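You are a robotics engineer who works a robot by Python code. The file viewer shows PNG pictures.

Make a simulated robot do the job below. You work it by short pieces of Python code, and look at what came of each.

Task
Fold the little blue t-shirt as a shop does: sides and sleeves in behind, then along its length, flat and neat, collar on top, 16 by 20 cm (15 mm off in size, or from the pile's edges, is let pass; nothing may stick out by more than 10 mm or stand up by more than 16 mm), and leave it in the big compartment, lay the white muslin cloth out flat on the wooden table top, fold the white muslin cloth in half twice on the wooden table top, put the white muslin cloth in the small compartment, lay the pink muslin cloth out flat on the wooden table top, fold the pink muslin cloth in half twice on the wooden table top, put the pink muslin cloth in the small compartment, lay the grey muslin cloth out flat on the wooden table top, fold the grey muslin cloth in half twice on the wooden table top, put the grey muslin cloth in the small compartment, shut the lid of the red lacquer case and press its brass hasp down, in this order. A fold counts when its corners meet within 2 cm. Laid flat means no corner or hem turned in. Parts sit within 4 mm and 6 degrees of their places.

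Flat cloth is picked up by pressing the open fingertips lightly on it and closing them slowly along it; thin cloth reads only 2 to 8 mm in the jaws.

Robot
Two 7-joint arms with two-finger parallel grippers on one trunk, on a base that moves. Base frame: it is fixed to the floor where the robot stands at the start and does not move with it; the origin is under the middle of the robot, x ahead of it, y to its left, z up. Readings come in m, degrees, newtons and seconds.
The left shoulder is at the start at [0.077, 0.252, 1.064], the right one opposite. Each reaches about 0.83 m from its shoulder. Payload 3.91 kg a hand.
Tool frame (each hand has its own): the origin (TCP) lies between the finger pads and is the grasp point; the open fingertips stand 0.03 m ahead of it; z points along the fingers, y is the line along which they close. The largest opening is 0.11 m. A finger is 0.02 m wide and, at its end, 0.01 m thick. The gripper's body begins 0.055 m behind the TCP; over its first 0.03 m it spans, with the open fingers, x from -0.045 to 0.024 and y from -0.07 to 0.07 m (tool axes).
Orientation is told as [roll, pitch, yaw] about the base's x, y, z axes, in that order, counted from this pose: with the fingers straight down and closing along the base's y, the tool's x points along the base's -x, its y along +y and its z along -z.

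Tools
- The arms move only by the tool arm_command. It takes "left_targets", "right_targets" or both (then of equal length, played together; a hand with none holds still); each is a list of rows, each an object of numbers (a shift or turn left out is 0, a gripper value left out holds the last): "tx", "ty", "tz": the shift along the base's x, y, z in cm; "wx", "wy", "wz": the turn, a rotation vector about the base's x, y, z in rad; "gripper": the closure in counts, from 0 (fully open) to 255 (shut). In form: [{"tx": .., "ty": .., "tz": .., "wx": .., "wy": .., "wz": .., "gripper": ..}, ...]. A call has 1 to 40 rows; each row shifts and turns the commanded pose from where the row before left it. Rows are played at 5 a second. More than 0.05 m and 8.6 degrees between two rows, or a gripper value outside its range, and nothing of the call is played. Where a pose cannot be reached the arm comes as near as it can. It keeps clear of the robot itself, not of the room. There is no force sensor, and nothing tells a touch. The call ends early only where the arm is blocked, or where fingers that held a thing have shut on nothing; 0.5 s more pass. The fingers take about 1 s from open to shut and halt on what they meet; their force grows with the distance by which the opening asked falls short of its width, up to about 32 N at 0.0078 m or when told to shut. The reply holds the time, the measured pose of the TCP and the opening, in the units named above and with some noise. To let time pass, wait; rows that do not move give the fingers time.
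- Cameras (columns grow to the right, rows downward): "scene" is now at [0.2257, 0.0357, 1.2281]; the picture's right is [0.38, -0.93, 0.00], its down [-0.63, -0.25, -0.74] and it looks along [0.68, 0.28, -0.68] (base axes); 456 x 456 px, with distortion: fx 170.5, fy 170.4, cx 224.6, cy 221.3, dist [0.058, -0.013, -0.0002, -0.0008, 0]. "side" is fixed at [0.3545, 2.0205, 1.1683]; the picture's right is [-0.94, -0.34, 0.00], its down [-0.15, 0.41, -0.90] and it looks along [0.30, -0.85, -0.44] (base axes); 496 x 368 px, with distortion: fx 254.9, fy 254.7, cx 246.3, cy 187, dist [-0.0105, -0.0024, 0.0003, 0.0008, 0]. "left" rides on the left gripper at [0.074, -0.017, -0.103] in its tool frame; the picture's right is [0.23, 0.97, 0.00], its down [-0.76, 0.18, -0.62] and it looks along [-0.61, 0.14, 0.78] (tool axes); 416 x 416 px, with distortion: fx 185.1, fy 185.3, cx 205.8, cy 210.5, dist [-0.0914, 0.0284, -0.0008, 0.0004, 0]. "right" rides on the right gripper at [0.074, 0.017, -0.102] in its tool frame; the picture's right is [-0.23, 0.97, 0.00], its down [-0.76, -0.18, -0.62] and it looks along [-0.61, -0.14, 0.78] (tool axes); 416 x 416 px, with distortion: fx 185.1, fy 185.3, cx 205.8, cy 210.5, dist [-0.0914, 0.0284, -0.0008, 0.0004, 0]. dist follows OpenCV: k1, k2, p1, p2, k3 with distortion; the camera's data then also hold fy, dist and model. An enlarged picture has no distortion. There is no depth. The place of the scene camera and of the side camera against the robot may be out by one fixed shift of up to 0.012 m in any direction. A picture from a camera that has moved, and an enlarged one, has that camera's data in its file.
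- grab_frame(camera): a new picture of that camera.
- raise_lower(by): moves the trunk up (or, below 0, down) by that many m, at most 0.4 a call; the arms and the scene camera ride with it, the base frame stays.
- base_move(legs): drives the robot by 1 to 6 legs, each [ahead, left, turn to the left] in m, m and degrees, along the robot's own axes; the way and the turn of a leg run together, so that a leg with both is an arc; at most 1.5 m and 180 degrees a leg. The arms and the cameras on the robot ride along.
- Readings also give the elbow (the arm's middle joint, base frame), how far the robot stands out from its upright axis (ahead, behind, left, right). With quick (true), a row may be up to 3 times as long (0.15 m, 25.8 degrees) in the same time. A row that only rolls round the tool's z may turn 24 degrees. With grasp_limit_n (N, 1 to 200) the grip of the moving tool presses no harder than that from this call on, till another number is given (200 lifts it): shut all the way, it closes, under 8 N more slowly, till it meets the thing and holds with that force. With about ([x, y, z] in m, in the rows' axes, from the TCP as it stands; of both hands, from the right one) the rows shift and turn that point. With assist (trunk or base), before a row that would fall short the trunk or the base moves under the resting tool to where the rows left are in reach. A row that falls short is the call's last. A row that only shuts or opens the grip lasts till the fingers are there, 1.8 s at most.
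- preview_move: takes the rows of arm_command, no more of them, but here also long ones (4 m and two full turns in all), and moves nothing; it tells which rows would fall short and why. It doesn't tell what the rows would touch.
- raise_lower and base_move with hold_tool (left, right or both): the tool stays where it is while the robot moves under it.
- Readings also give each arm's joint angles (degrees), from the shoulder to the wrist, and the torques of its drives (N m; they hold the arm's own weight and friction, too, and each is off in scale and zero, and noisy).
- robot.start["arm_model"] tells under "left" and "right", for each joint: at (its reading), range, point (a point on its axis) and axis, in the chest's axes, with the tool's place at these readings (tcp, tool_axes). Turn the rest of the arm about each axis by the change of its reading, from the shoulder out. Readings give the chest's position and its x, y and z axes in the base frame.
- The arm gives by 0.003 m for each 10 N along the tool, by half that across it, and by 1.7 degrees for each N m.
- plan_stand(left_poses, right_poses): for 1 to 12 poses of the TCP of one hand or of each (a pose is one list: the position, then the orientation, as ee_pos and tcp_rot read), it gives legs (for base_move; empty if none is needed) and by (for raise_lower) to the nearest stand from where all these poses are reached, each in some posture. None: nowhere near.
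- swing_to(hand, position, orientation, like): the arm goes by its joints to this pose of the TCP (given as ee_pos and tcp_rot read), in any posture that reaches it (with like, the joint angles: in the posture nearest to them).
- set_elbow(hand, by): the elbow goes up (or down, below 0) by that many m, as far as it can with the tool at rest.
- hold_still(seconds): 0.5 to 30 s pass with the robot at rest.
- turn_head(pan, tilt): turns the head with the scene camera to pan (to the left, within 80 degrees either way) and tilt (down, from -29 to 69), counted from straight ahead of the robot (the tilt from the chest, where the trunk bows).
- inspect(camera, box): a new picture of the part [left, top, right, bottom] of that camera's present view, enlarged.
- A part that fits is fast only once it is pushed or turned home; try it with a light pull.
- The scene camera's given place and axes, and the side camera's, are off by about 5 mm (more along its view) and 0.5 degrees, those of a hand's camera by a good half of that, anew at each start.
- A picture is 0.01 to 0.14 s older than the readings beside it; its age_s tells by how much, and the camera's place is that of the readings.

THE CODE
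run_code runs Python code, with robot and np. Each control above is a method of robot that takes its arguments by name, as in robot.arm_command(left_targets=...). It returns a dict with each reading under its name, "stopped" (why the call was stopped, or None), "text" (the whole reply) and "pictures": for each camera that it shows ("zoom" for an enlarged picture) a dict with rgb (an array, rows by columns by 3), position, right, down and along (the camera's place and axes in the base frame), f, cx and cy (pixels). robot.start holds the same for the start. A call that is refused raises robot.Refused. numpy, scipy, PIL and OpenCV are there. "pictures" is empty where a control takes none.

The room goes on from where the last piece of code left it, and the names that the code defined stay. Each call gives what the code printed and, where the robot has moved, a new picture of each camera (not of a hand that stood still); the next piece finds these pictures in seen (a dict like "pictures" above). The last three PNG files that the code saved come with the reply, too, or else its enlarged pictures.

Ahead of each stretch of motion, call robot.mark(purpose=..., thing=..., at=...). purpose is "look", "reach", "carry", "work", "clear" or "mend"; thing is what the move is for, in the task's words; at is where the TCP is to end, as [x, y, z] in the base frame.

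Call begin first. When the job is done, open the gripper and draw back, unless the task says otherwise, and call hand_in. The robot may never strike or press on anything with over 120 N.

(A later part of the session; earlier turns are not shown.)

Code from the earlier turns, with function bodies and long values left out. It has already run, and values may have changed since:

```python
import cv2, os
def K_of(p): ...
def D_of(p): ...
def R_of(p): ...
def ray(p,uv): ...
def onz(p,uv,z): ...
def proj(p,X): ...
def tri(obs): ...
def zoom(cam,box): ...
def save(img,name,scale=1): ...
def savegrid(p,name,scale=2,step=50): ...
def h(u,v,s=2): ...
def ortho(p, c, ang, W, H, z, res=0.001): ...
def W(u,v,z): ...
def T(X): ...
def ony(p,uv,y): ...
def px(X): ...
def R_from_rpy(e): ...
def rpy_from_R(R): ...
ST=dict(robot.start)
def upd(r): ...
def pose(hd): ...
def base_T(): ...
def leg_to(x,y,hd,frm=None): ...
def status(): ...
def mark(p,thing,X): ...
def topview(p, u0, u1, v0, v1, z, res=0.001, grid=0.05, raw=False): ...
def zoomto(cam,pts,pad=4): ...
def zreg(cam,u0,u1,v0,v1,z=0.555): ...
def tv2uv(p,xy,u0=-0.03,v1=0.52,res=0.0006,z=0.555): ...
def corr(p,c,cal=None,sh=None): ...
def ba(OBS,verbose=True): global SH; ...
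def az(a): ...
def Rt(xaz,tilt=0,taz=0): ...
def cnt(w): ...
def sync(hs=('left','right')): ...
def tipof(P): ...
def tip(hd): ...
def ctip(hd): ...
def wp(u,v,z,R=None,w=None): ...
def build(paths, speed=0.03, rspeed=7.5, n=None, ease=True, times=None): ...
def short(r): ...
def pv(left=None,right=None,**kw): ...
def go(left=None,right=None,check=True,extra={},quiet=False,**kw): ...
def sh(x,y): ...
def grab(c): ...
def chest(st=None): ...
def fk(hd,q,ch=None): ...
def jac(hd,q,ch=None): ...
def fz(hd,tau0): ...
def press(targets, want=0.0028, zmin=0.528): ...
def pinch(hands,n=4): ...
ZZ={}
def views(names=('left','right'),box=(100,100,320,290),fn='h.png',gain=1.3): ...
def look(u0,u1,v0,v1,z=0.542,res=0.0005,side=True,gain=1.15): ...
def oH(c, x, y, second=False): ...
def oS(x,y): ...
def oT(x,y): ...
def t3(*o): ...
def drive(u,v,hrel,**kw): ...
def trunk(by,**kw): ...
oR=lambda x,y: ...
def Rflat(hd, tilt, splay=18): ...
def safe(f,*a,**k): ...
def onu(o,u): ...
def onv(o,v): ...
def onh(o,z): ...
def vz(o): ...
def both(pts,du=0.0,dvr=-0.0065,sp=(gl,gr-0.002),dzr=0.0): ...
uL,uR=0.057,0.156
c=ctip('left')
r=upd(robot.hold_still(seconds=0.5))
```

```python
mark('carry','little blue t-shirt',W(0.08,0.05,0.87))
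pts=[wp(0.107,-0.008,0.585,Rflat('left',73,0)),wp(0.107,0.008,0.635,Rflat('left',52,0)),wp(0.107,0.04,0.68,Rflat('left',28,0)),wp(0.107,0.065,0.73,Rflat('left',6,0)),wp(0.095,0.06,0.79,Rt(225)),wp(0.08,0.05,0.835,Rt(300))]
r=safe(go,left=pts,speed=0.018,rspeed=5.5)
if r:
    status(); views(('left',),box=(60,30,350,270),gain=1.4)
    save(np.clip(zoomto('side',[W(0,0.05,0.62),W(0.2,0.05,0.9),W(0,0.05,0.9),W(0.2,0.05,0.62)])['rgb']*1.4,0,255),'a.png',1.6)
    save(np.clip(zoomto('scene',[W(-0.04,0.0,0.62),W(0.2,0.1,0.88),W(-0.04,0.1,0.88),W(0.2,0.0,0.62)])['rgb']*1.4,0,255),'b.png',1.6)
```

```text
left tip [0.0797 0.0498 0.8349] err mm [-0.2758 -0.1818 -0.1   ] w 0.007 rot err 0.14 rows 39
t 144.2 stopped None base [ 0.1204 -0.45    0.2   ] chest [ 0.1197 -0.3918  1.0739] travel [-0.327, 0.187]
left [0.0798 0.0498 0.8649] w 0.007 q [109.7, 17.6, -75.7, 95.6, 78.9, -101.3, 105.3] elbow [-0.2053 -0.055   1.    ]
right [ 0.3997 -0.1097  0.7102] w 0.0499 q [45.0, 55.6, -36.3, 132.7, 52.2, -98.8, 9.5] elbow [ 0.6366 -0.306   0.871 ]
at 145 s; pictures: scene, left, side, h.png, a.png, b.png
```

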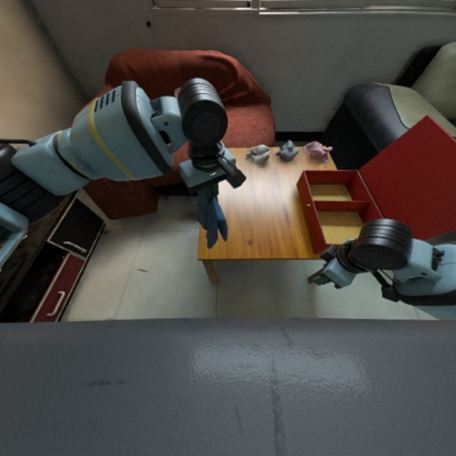

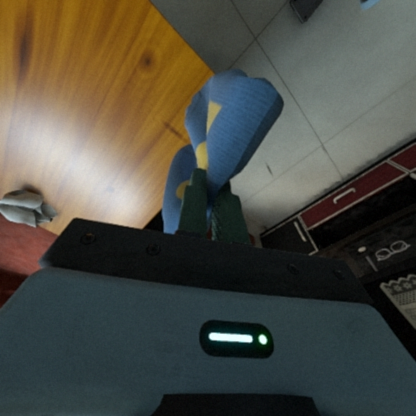

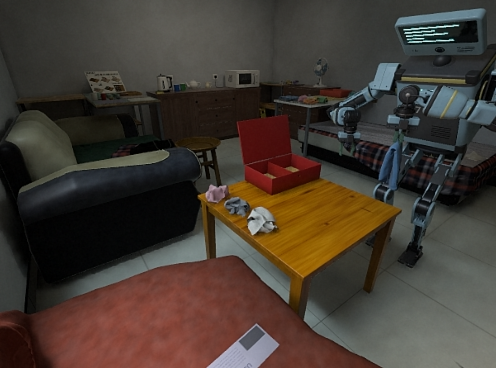

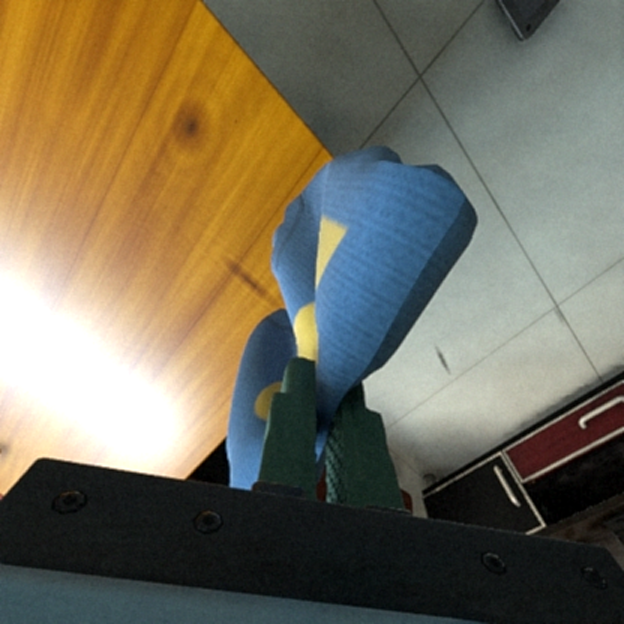

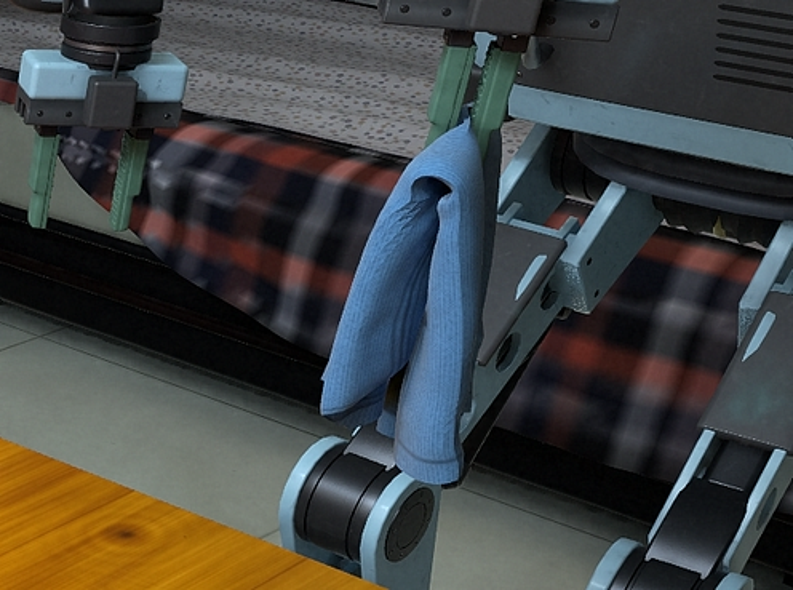

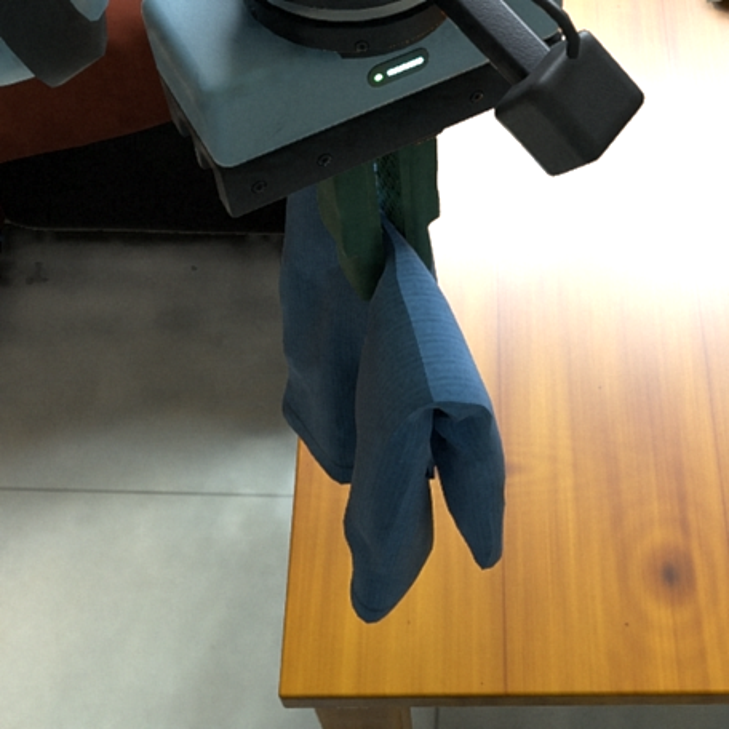

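```python
mark('carry','little blue t-shirt',W(0.575,0.125,0.865))
drive(0.36,-0.33,-30); status(); print(tip('left'))
views(('left',),box=(40,0,380,280),gain=1.4)
save(np.clip(zoomto('side',[W(0.45,0.0,0.54),W(0.75,0.3,0.54),W(0.45,0.1,0.9),W(0.75,0.1,0.9)])['rgb']*1.4,0,255),'a.png',2)
ZB=corr(zoomto('scene',[W(0.45,-0.01,0.54),W(0.75,0.4,0.63),W(0.45,0.4,0.63),W(0.75,-0.01,0.63)]),'scene')
save(np.clip(topview(ZB,0.42,0.8,-0.04,0.42,0.629,0.0005)*1.3,0,255),'b.png')
```

```text
t 147.3 stopped None base [  0.3636  -0.3341 -30.1   ] chest [ 0.3931 -0.2832  1.0742] travel [-0.326, 0.188]
left [0.5822 0.1183 0.8646] w 0.007 q [109.7, 17.6, -75.7, 95.5, 78.9, -101.3, 105.3] elbow [0.2834 0.1721 0.9999]
right [ 0.7773 -0.1816  0.7102] w 0.0499 q [45.0, 55.6, -36.3, 132.7, 52.2, -98.7, 9.5] elbow [ 0.883  -0.4709  0.871 ]
[0.5822 0.1183 0.8346]
at 148 s; pictures: scene, right, left, side, h.png, a.png, b.png
```

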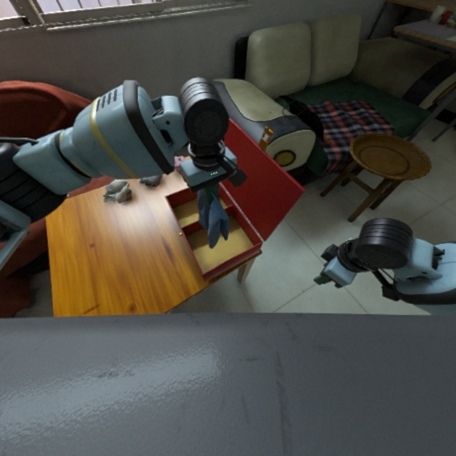

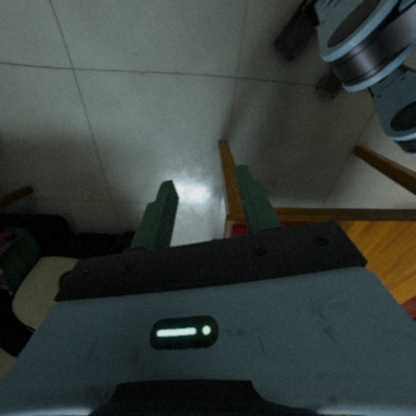

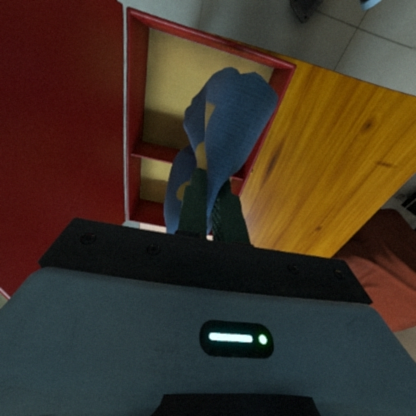

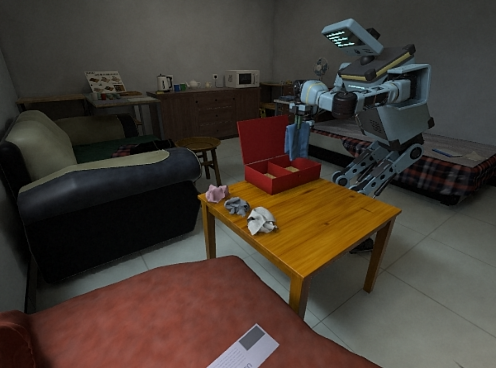

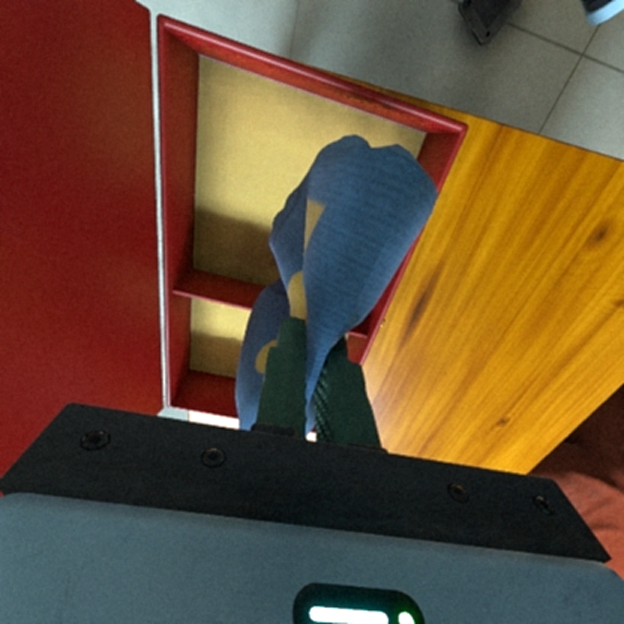

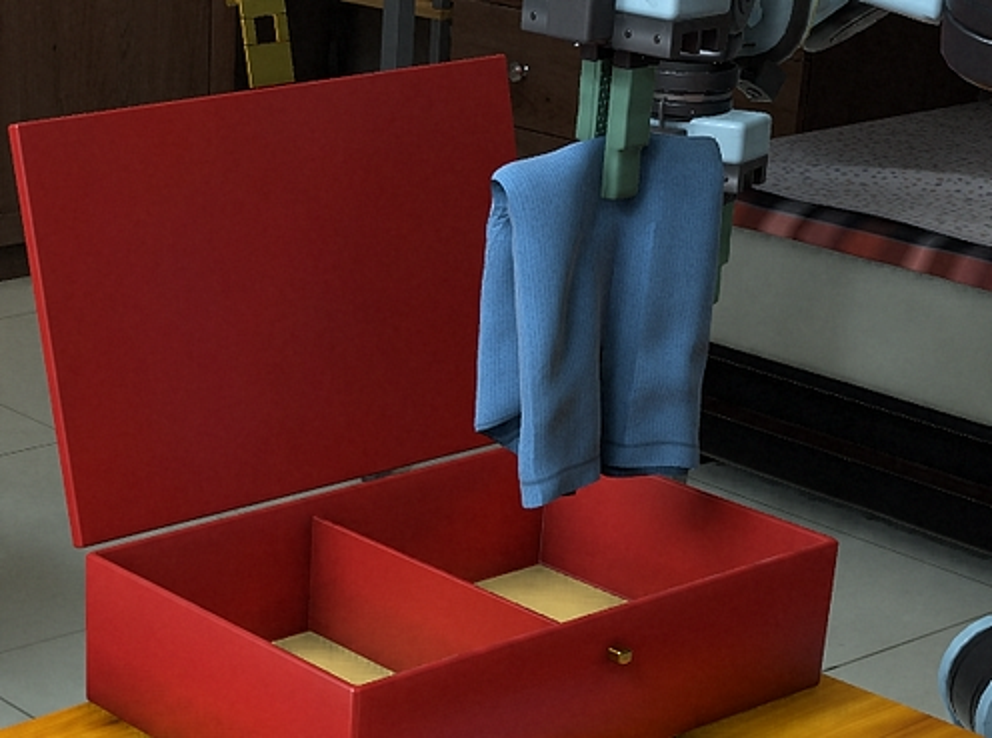

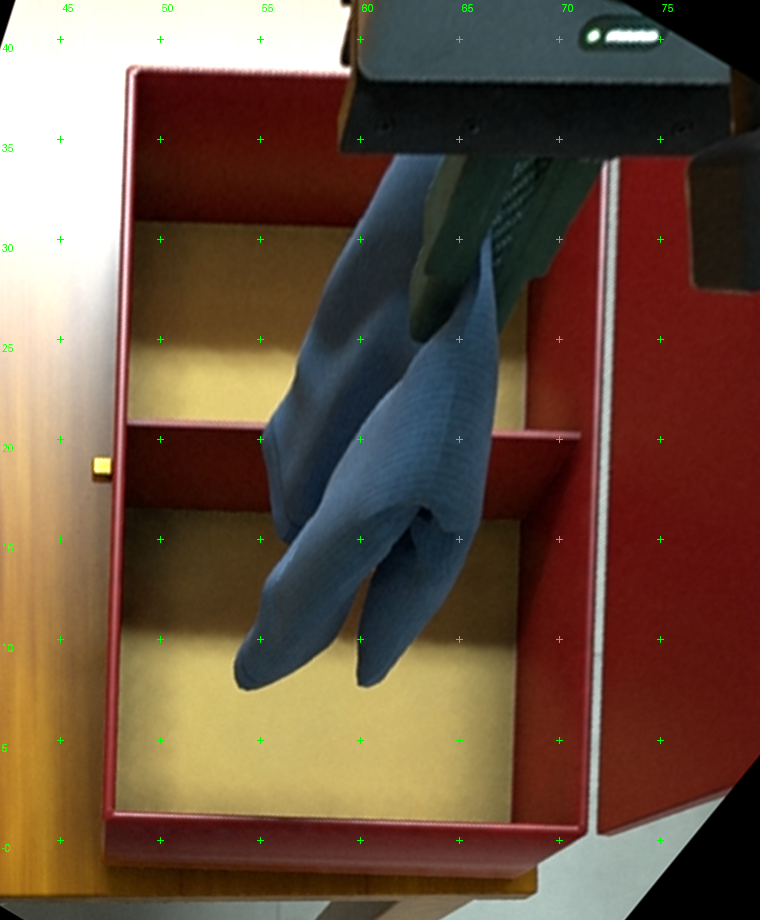

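```python
ZZ['scene']=ZB; ZZ['tv']=(0.42,0.42,0.0005,0.629)
zs=zoomto('side',[W(0.45,0.0,0.54),W(0.75,0.3,0.54),W(0.45,0.1,0.9),W(0.75,0.1,0.9)]); ZZ['side']=corr(zs,'side')
print('floor hinge/div',t3(oH('left',193,268),oT(520,520)))
print('floor hinge/near',t3(oH('left',198,54),oS(540,564)))
print('rim NB',t3(oH('left',158,15),oT(586,832)),'rim NF',t3(oH('left',467,124),oT(105,818),oS(837,541)))
print('div back',t3(oH('left',174,292),oT(580,436),oS(316,517)))
print('hem far corner',t3(oT(262,437),oS(527,507)),'hem near',t3(oT(243,688),oS(698,466)))
print('fold near',t3(oT(428,508),oS(716,140)),'tip',t3(oT(418,338),oS(620,198)))
print('collar near',onu(oT(368,686),0.59),onh(oT(368,686),0.68))
```

```text
floor hinge/div (array([0.7196, 0.2152, 0.5276]), array([0.9, 0.9]))
floor hinge/near (array([0.7125, 0.008 , 0.5402]), array([1.4, 1.4]))
rim NB (array([0.716 , 0.004 , 0.6279]), array([2.4, 2.4])) rim NF (array([0.4744, 0.0101, 0.6286]), array([1.9, 2.2, 0.8]))
div back (array([0.7159, 0.2105, 0.6178]), array([1.6, 1.4, 0.3]))
hem far corner (array([0.5524, 0.1868, 0.6622]), array([7.9, 7.9])) hem near (array([0.5388, 0.0625, 0.6676]), array([3.1, 3.1]))
fold near (array([0.5686, 0.0425, 0.8527]), array([2.3, 2.3])) tip (array([0.574 , 0.1129, 0.8273]), array([3.4, 3.4]))
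collar near [0.59   0.0543 0.6855] [0.5914 0.0565 0.68  ]
at 150 s; pictures: 303_zoom.png
```

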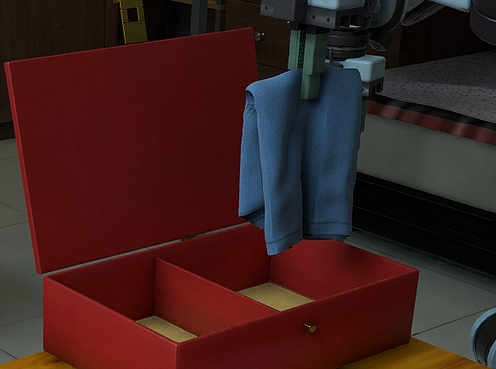

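```python
BA=-1.7
def Rb(t): return Rt(270+BA,t,BA)
def vb(u): return 0.1105-(u-0.6)*0.03
mark('carry','little blue t-shirt',W(0.524,0.112,0.595))
r=safe(go,left=[wp(0.625,vb(0.625),0.81,Rb(10)),wp(0.66,vb(0.66),0.755,Rb(20)),wp(0.70,vb(0.7),0.727,Rb(25))],speed=0.015)
def boxlook(z=0.56,side=True):
    ZB=corr(zoomto('scene',[W(0.46,-0.01,0.54),W(0.74,0.24,0.63),W(0.46,0.24,0.63),W(0.74,-0.01,0.63)]),'scene'); ZZ['scene']=ZB; ZZ['tv']=(0.44,0.28,0.0004,z)
    save(np.clip(topview(ZB,0.44,0.78,-0.02,0.28,z,0.0004)*1.4,0,255),'b.png')
    if side:
        zs=zoomto('side',[W(0.45,0.0,0.56),W(0.75,0.3,0.56),W(0.45,0.1,0.76),W(0.75,0.1,0.76)]); ZZ['side']=corr(zs,'side'); save(np.clip(zs['rgb']*1.5,0,255),'a.png',2)
if r: status(); views(('left',),box=(40,0,380,280),gain=1.6); boxlook()
```

```text
left tip [0.7008 0.1069 0.727 ] err mm [ 0.793  -0.6283  0.0108] w 0.007 rot err 0.0 rows 13
t 153.2 stopped None base [  0.364   -0.3341 -30.1   ] chest [ 0.3941 -0.2832  1.0734] travel [-0.326, 0.188]
left [0.6881 0.1072 0.7542] w 0.007 q [95.3, 12.1, -77.3, 85.7, 59.5, -69.2, 98.9] elbow [0.3011 0.1371 0.9179]
right [ 0.7782 -0.1817  0.71  ] w 0.0499 q [45.1, 55.6, -36.3, 132.7, 52.3, -98.8, 9.5] elbow [ 0.883  -0.4709  0.871 ]
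at 154 s; pictures: scene, left, side, h.png, b.png, a.png
```

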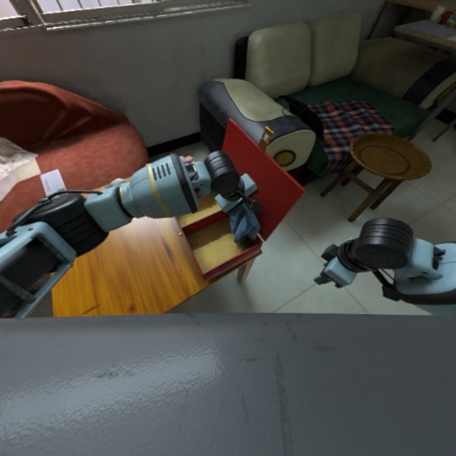

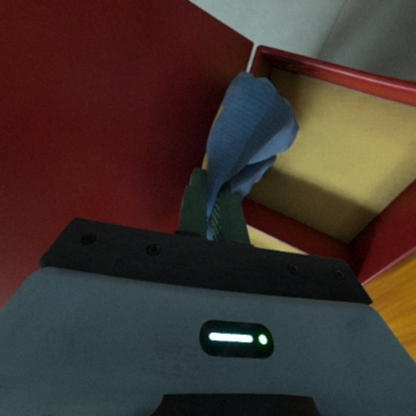

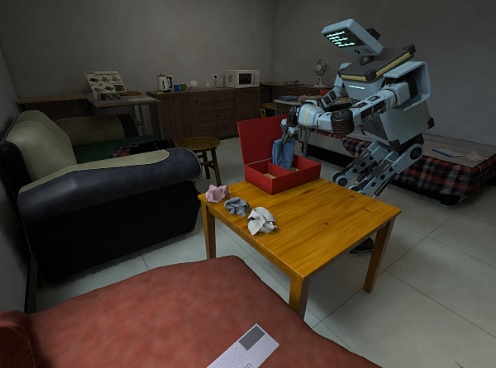

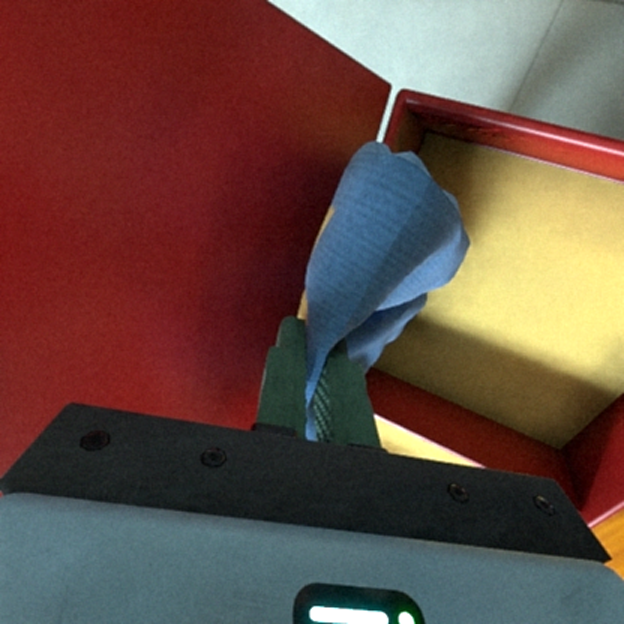

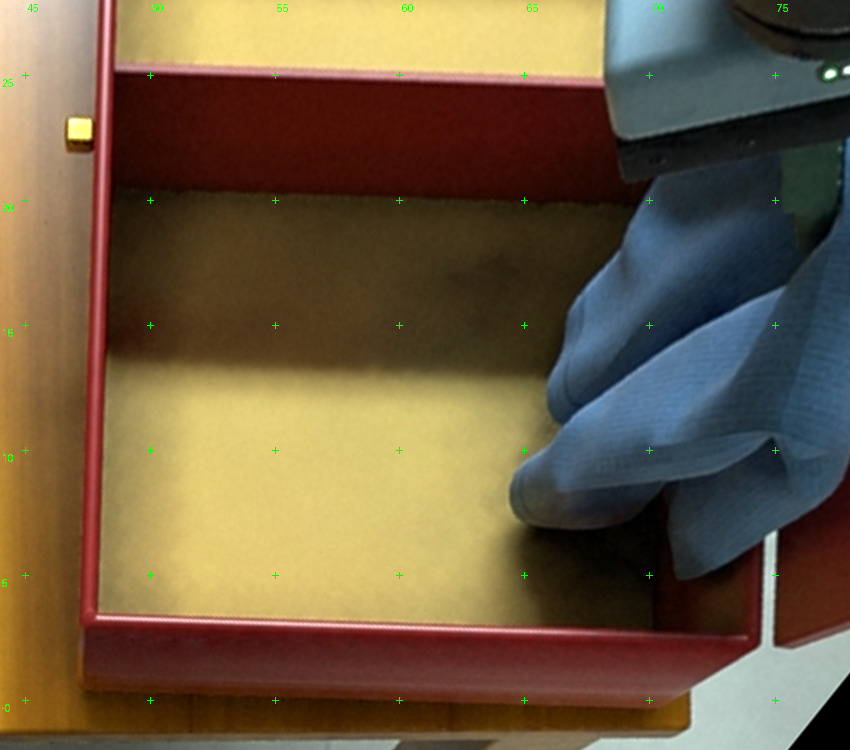

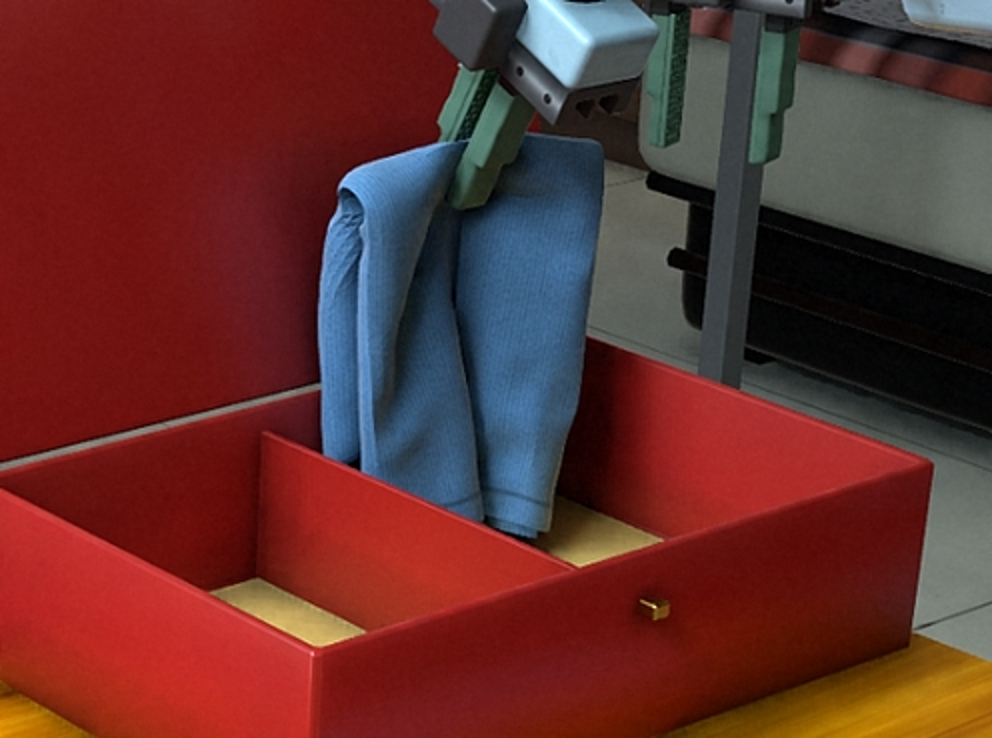

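```python
mark('mend','little blue t-shirt',W(0.25,-0.03,0.57))
r=safe(go,left=[wp(0.675,0.108,0.775,Rb(17)),wp(0.62,0.115,0.835,Rt(280,5,0)),wp(0.56,0.15,0.84,Rt(300))],speed=0.025)
drive(0.33,-0.44,0); status(); print(tip('left'))
def Rl(t): return Rt(0,t,90)
uP=0.22
pv(left=[wp(uP,0.15,0.79,Rt(360)),wp(uP,0.18,0.725,Rl(5)),wp(uP,0.14,0.69,Rl(15)),wp(uP,0.08,0.645,Rl(30)),wp(uP,0.03,0.60,Rl(45)),wp(uP,-0.005,0.565,Rl(55)),wp(uP,-0.02,0.55,Rl(60))],speed=0.018)
```

```text
left tip [0.5604 0.1496 0.8409] err mm [ 0.3524 -0.4235  0.9001] w 0.0068 rot err 0.14 rows 10
t 158.4 stopped None base [ 0.3324 -0.4416 -0.2   ] chest [ 0.3289 -0.3817  1.0739] travel [-0.326, 0.188]
left [0.2552 0.0763 0.87  ] w 0.0068 q [110.6, 22.3, -75.4, 95.5, 80.2, -100.8, 131.2] elbow [-0.0219 -0.0502  1.007 ]
right [ 0.6099 -0.1007  0.71  ] w 0.0499 q [45.0, 55.6, -36.4, 132.6, 52.2, -98.8, 9.5] elbow [ 0.8454 -0.2978  0.8709]
[0.2553 0.0763 0.84  ]
preview 26 rows: every row is in reach
at 158 s; pictures: scene, right, left, side
```

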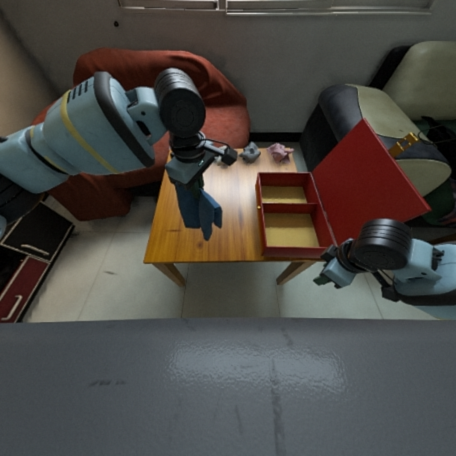

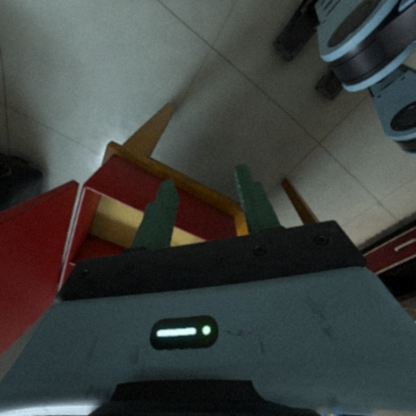

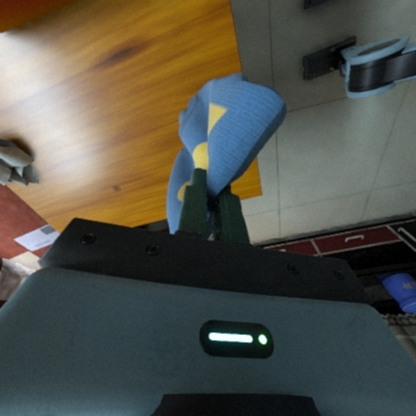

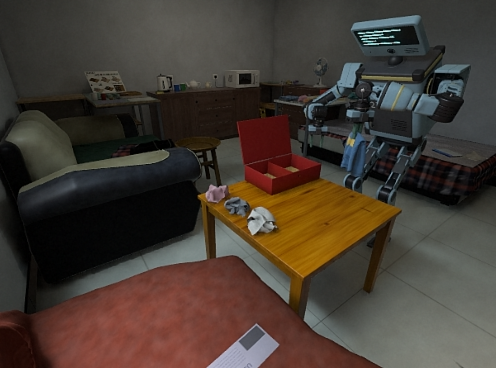

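```python
pts=[wp(uP+0.01,0.16,0.80,Rt(352,3,90)),wp(uP,0.215,0.735,Rl(10)),wp(uP,0.20,0.71,Rl(14)),wp(uP,0.14,0.672,Rl(28)),wp(uP,0.075,0.632,Rl(43)),wp(uP,0.025,0.592,Rl(57)),wp(uP,-0.004,0.563,Rl(66)),wp(uP,-0.013,0.549,Rl(70))]
r=safe(go,left=pts,speed=0.018)
if r: status(); views(('left',),box=(40,0,380,280),gain=1.4); look(0.09,0.36,-0.1,0.22,z=0.555)
```

```text
NOT DONE: preview: left hand would fall short: row 29 (row 29: joint 7 at its end (1 is at the shoulder); short by 0.006 m and 1.0 degrees; another posture of the arm reaches the last pose; with assist the robot looks for a place from which the rows are in reach)
at 161 s; pictures: scene, side
```

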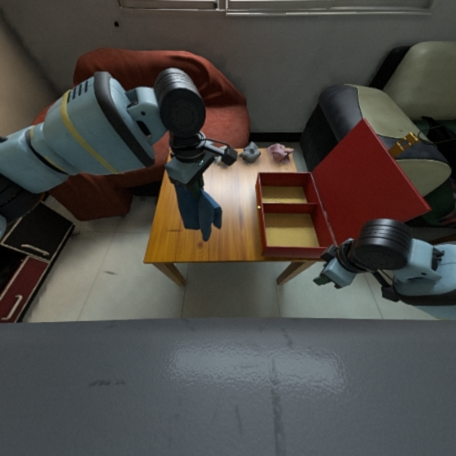

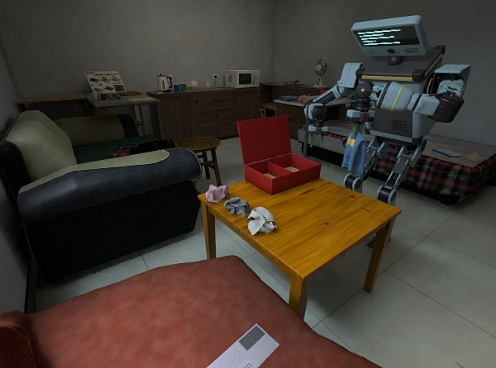

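```python
pts=[wp(uP+0.01,0.16,0.80,Rt(352,3,90)),wp(uP,0.215,0.735,Rl(10)),wp(uP,0.20,0.71,Rl(14)),wp(uP,0.14,0.672,Rl(27)),wp(uP,0.075,0.632,Rl(40)),wp(uP,0.025,0.592,Rl(50)),wp(uP,-0.002,0.565,Rl(55)),wp(uP,-0.011,0.551,Rl(57))]
r=safe(go,left=pts,speed=0.018)
if r: status(); views(('left',),box=(40,0,380,280),gain=1.4); look(0.09,0.36,-0.1,0.22,z=0.555)
```

```text
left tip [ 0.2202 -0.0119  0.5517] err mm [ 0.1579 -0.9048  0.7048] w 0.0068 rot err 0.22 rows 29
t 167.2 stopped None base [ 0.3322 -0.442  -0.2   ] chest [ 0.3285 -0.3821  1.0739] travel [-0.326, 0.188]
left [ 0.2202 -0.0371  0.568 ] w 0.0068 q [30.8, 23.4, -58.1, 101.9, -45.8, -59.3, 170.2] elbow [-0.0323 -0.3564  0.747 ]
right [ 0.6095 -0.1011  0.7102] w 0.0499 q [45.0, 55.6, -36.4, 132.7, 52.2, -98.7, 9.5] elbow [ 0.8454 -0.2978  0.8709]
at 167 s; pictures: scene, left, side, h.png, b.png, a.png
```

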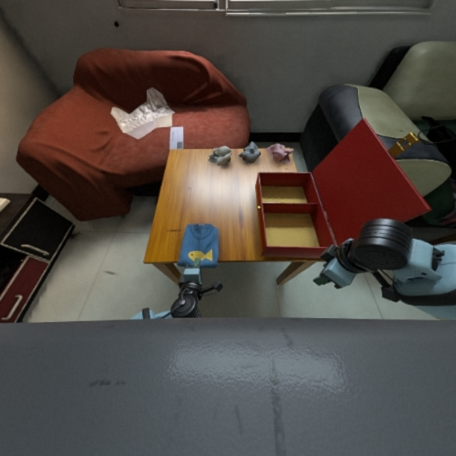

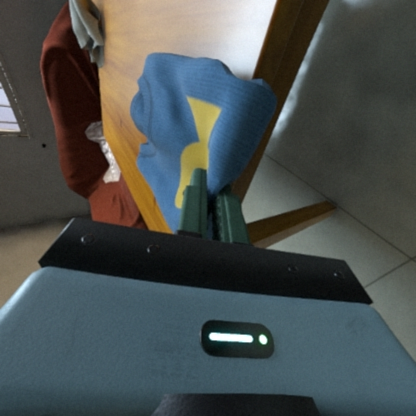

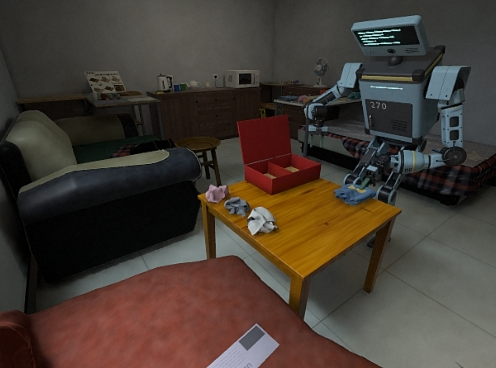

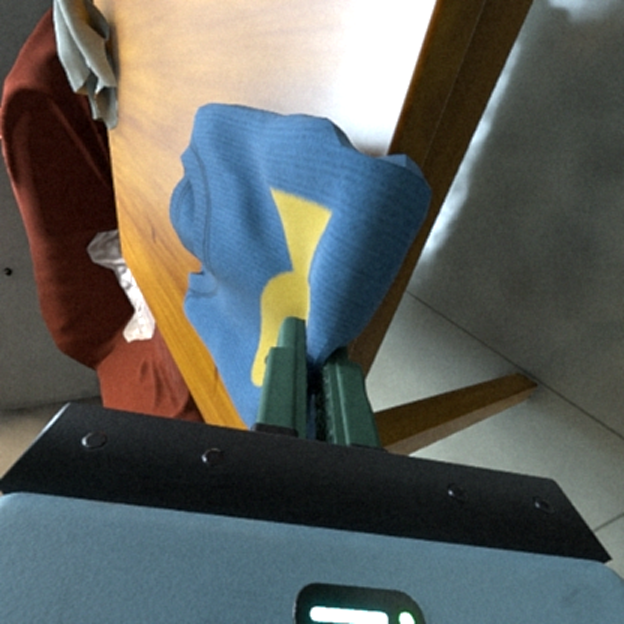

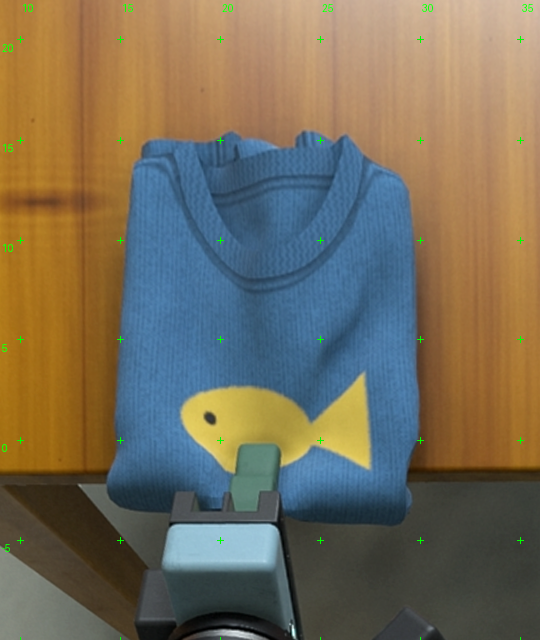

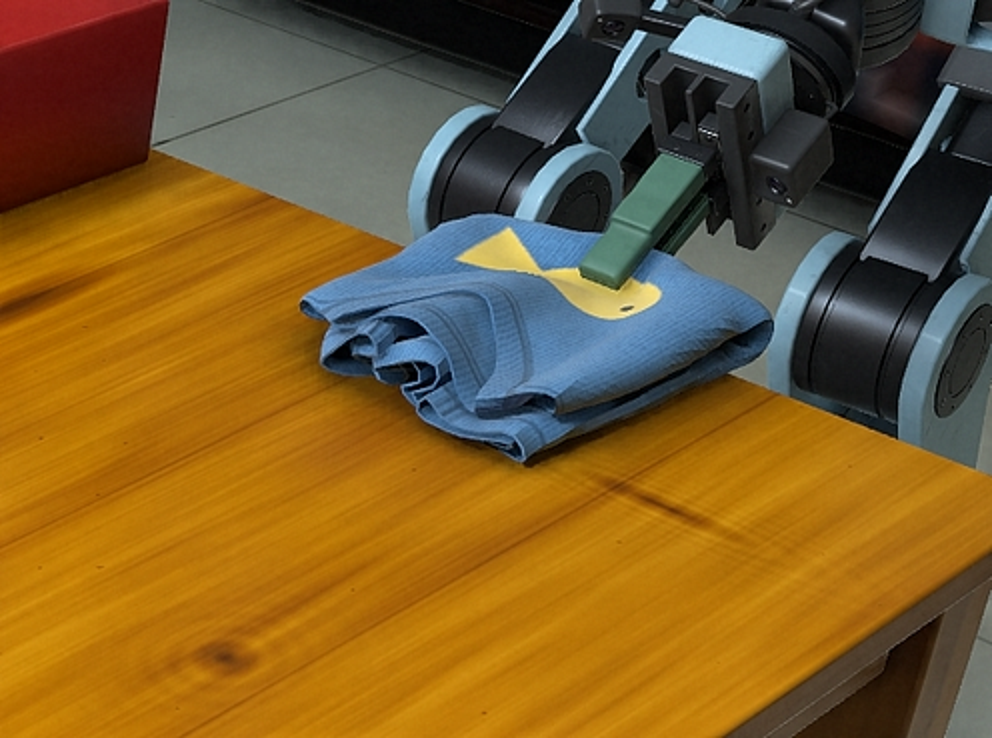

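```python
r=safe(go,left=[wp(uP,-0.013,0.549,None,0.06)],n=3,ease=False)
SP=14
gl,gr=0.166,0.277
r=safe(go,left=[wp(uP-0.005,-0.075,0.565,Rt(350,60,90),0.07),wp(0.195,-0.088,0.565,Rt(270,72,90)),wp(gl-0.012,-0.08,0.55,Rt(195,84,84)),wp(gl-0.012,-0.068,0.54,Rflat('left',88,SP))],
          right=[wp(0.53,-0.09,0.67,Rt(-35,10,100),0.06),wp(0.40,-0.085,0.61,Rflat('right',40,SP),0.07),wp(gr+0.03,-0.085,0.555,Rflat('right',80,SP)),wp(gr+0.012,-0.074,0.54,Rflat('right',88,SP))],speed=0.035)
if r: status(); views(box=(90,40,330,270),gain=1.6); look(0.09,0.36,-0.1,0.22,z=0.555)
```

```text
left tip [ 0.2199 -0.0144  0.5494] err mm [-0.0895 -1.3963  0.3609] w 0.0601 rot err 0.14 rows 3
left tip [ 0.1537 -0.0691  0.5402] err mm [-0.342  -1.1212  0.1577] w 0.0699 rot err 0.2 rows 28
right tip [ 0.2884 -0.0752  0.5397] err mm [-0.6141 -1.1983 -0.3423] w 0.0689 rot err 0.21 rows 28
t 174.3 stopped None base [ 0.3322 -0.442  -0.2   ] chest [ 0.3285 -0.3822  1.074 ] travel [-0.326, 0.188]
left [ 0.1463 -0.0982  0.5411] w 0.0699 q [28.8, 34.7, -70.1, 81.7, -105.1, -61.6, 48.2] elbow [-0.0896 -0.3705  0.7742]
right [ 0.2957 -0.1043  0.5406] w 0.0689 q [41.4, 6.1, -91.3, 64.0, -87.8, -73.3, 33.4] elbow [ 0.5864 -0.313   0.7341]
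at 174 s; pictures: scene, right, left, side, h.png, b.png, a.png
```

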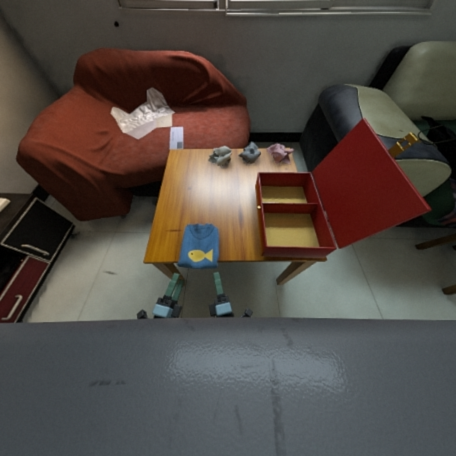

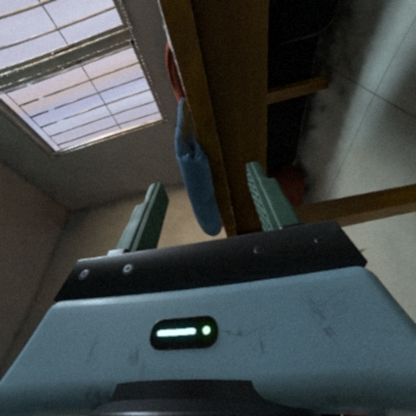

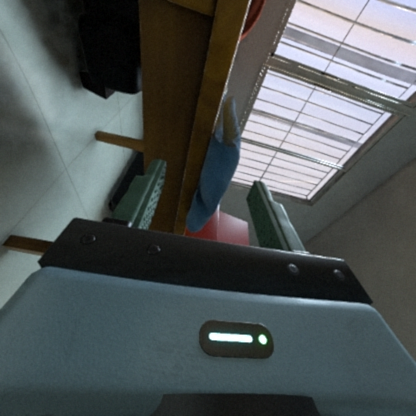

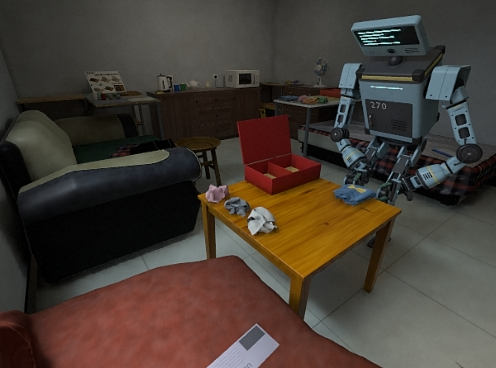

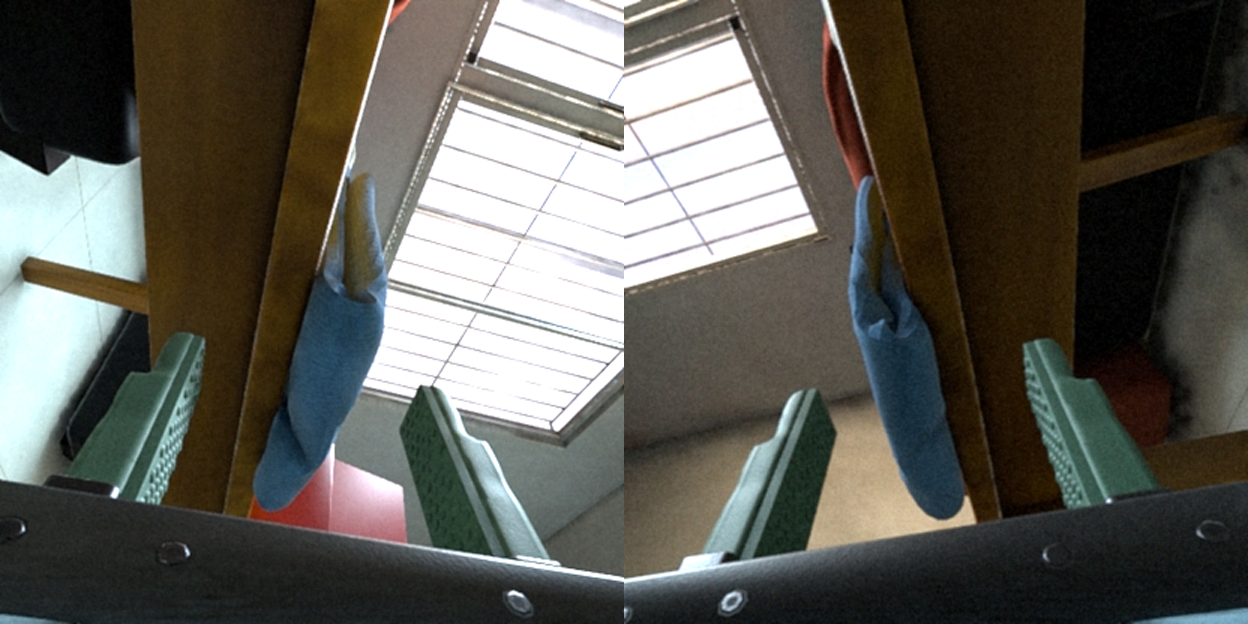

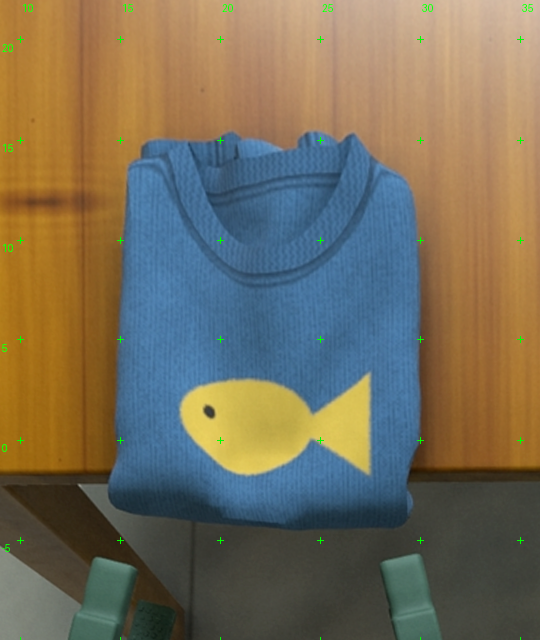

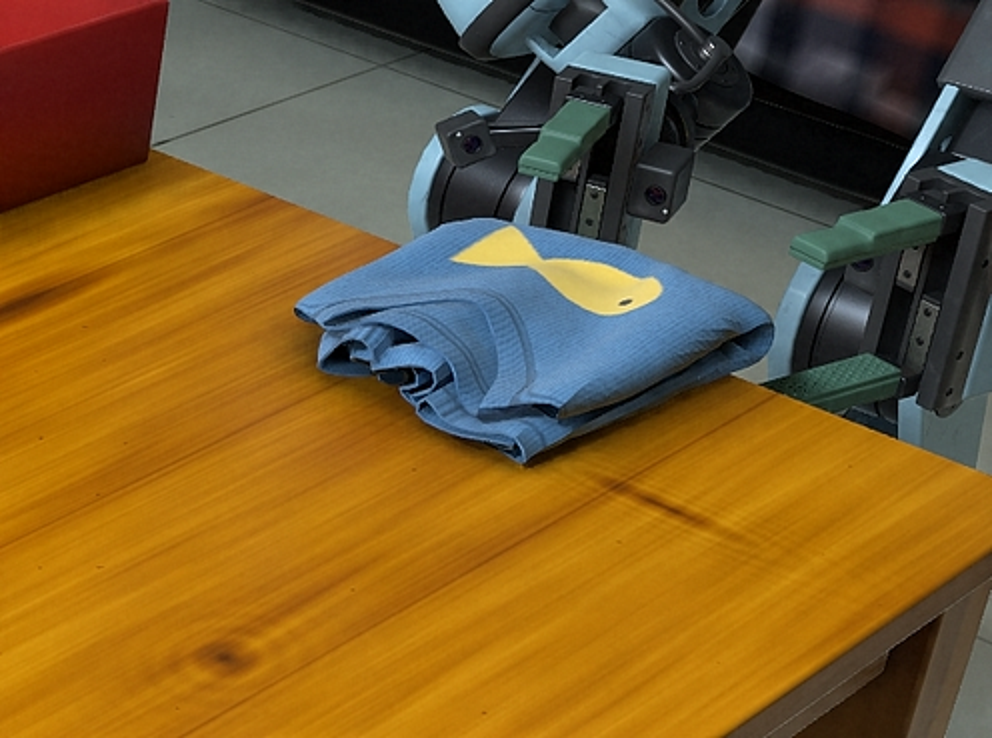

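```python
gl,gr=0.165,0.272
r=safe(go,left=[wp(gl,-0.0135,0.541)],right=[wp(gr,-0.020,0.541)],speed=0.02)
r=safe(go,left=[wp(gl,-0.0135,0.5435,None,0.0)],right=[wp(gr,-0.020,0.5435,None,0.0)],n=3,ease=False)
r=upd(robot.hold_still(seconds=0.5)); print(ST['left_width'],ST['right_width'])
look(0.09,0.36,-0.1,0.22,z=0.555,side=False); os.rename('b.png','c.png')
def both2(pts):
    return dict(left=[wp(gl-s,v,z,Rflat('left',t,SP)) for v,z,t,s in pts],right=[wp(gr+s,v-0.0065,z,Rflat('right',t,SP)) for v,z,t,s in pts])
mark('carry','little blue t-shirt',W(0.28,0.06,0.80))
r=safe(go,**both2([(-0.01,0.585,73,0.001),(0.006,0.635,52,0.002),(0.036,0.682,28,0.002),(0.06,0.73,8,0.002),(0.065,0.775,0,0.002)]),speed=0.018,rspeed=6)
if r:
    status()
    save(np.clip(zoomto('side',[W(0.1,0.05,0.57),W(0.34,0.05,0.84),W(0.1,0.05,0.84),W(0.34,0.05,0.57)])['rgb']*1.4,0,255),'a.png',1.6)
    save(np.clip(zoomto('scene',[W(0.1,0.0,0.57),W(0.34,0.1,0.8),W(0.1,0.1,0.8),W(0.34,0.0,0.57)])['rgb']*1.6,0,255),'b.png',1.6)
```

```text
left tip [ 0.1652 -0.0146  0.5409] err mm [ 0.2041 -1.1081 -0.1423] w 0.0699 rot err 0.18 rows 5
right tip [ 0.2718 -0.0206  0.5411] err mm [-0.2283 -0.6269  0.1054] w 0.0689 rot err 0.12 rows 5
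left tip [ 0.1653 -0.0151  0.5433] err mm [ 0.2503 -1.5523 -0.2423] w 0.0075 rot err 0.14 rows 3
right tip [ 0.2714 -0.0204  0.5436] err mm [-0.6475 -0.4367  0.1101] w 0.0073 rot err 0.27 rows 3
0.0075 0.0073
left tip [0.1635 0.064  0.7749] err mm [ 0.5273 -0.9862 -0.0834] w 0.0073 rot err 0.2 rows 18
right tip [0.2739 0.0578 0.7749] err mm [-0.0974 -0.655  -0.1215] w 0.007 rot err 0.14 rows 18
t 186.3 stopped None base [ 0.3322 -0.442  -0.2   ] chest [ 0.3285 -0.3822  1.0738] travel [-0.326, 0.188]
left [0.1562 0.064  0.804 ] w 0.0073 q [85.6, 39.4, -54.2, 105.3, 73.7, -94.5, -34.8] elbow [-0.115  -0.1348  0.9152]
right [0.2811 0.0578 0.804 ] w 0.007 q [78.7, -2.6, -45.1, 88.7, 43.3, -109.4, -30.6] elbow [ 0.545  -0.1117  0.8499]
at 187 s; pictures: scene, right, left, side, c.png, a.png, b.png
```

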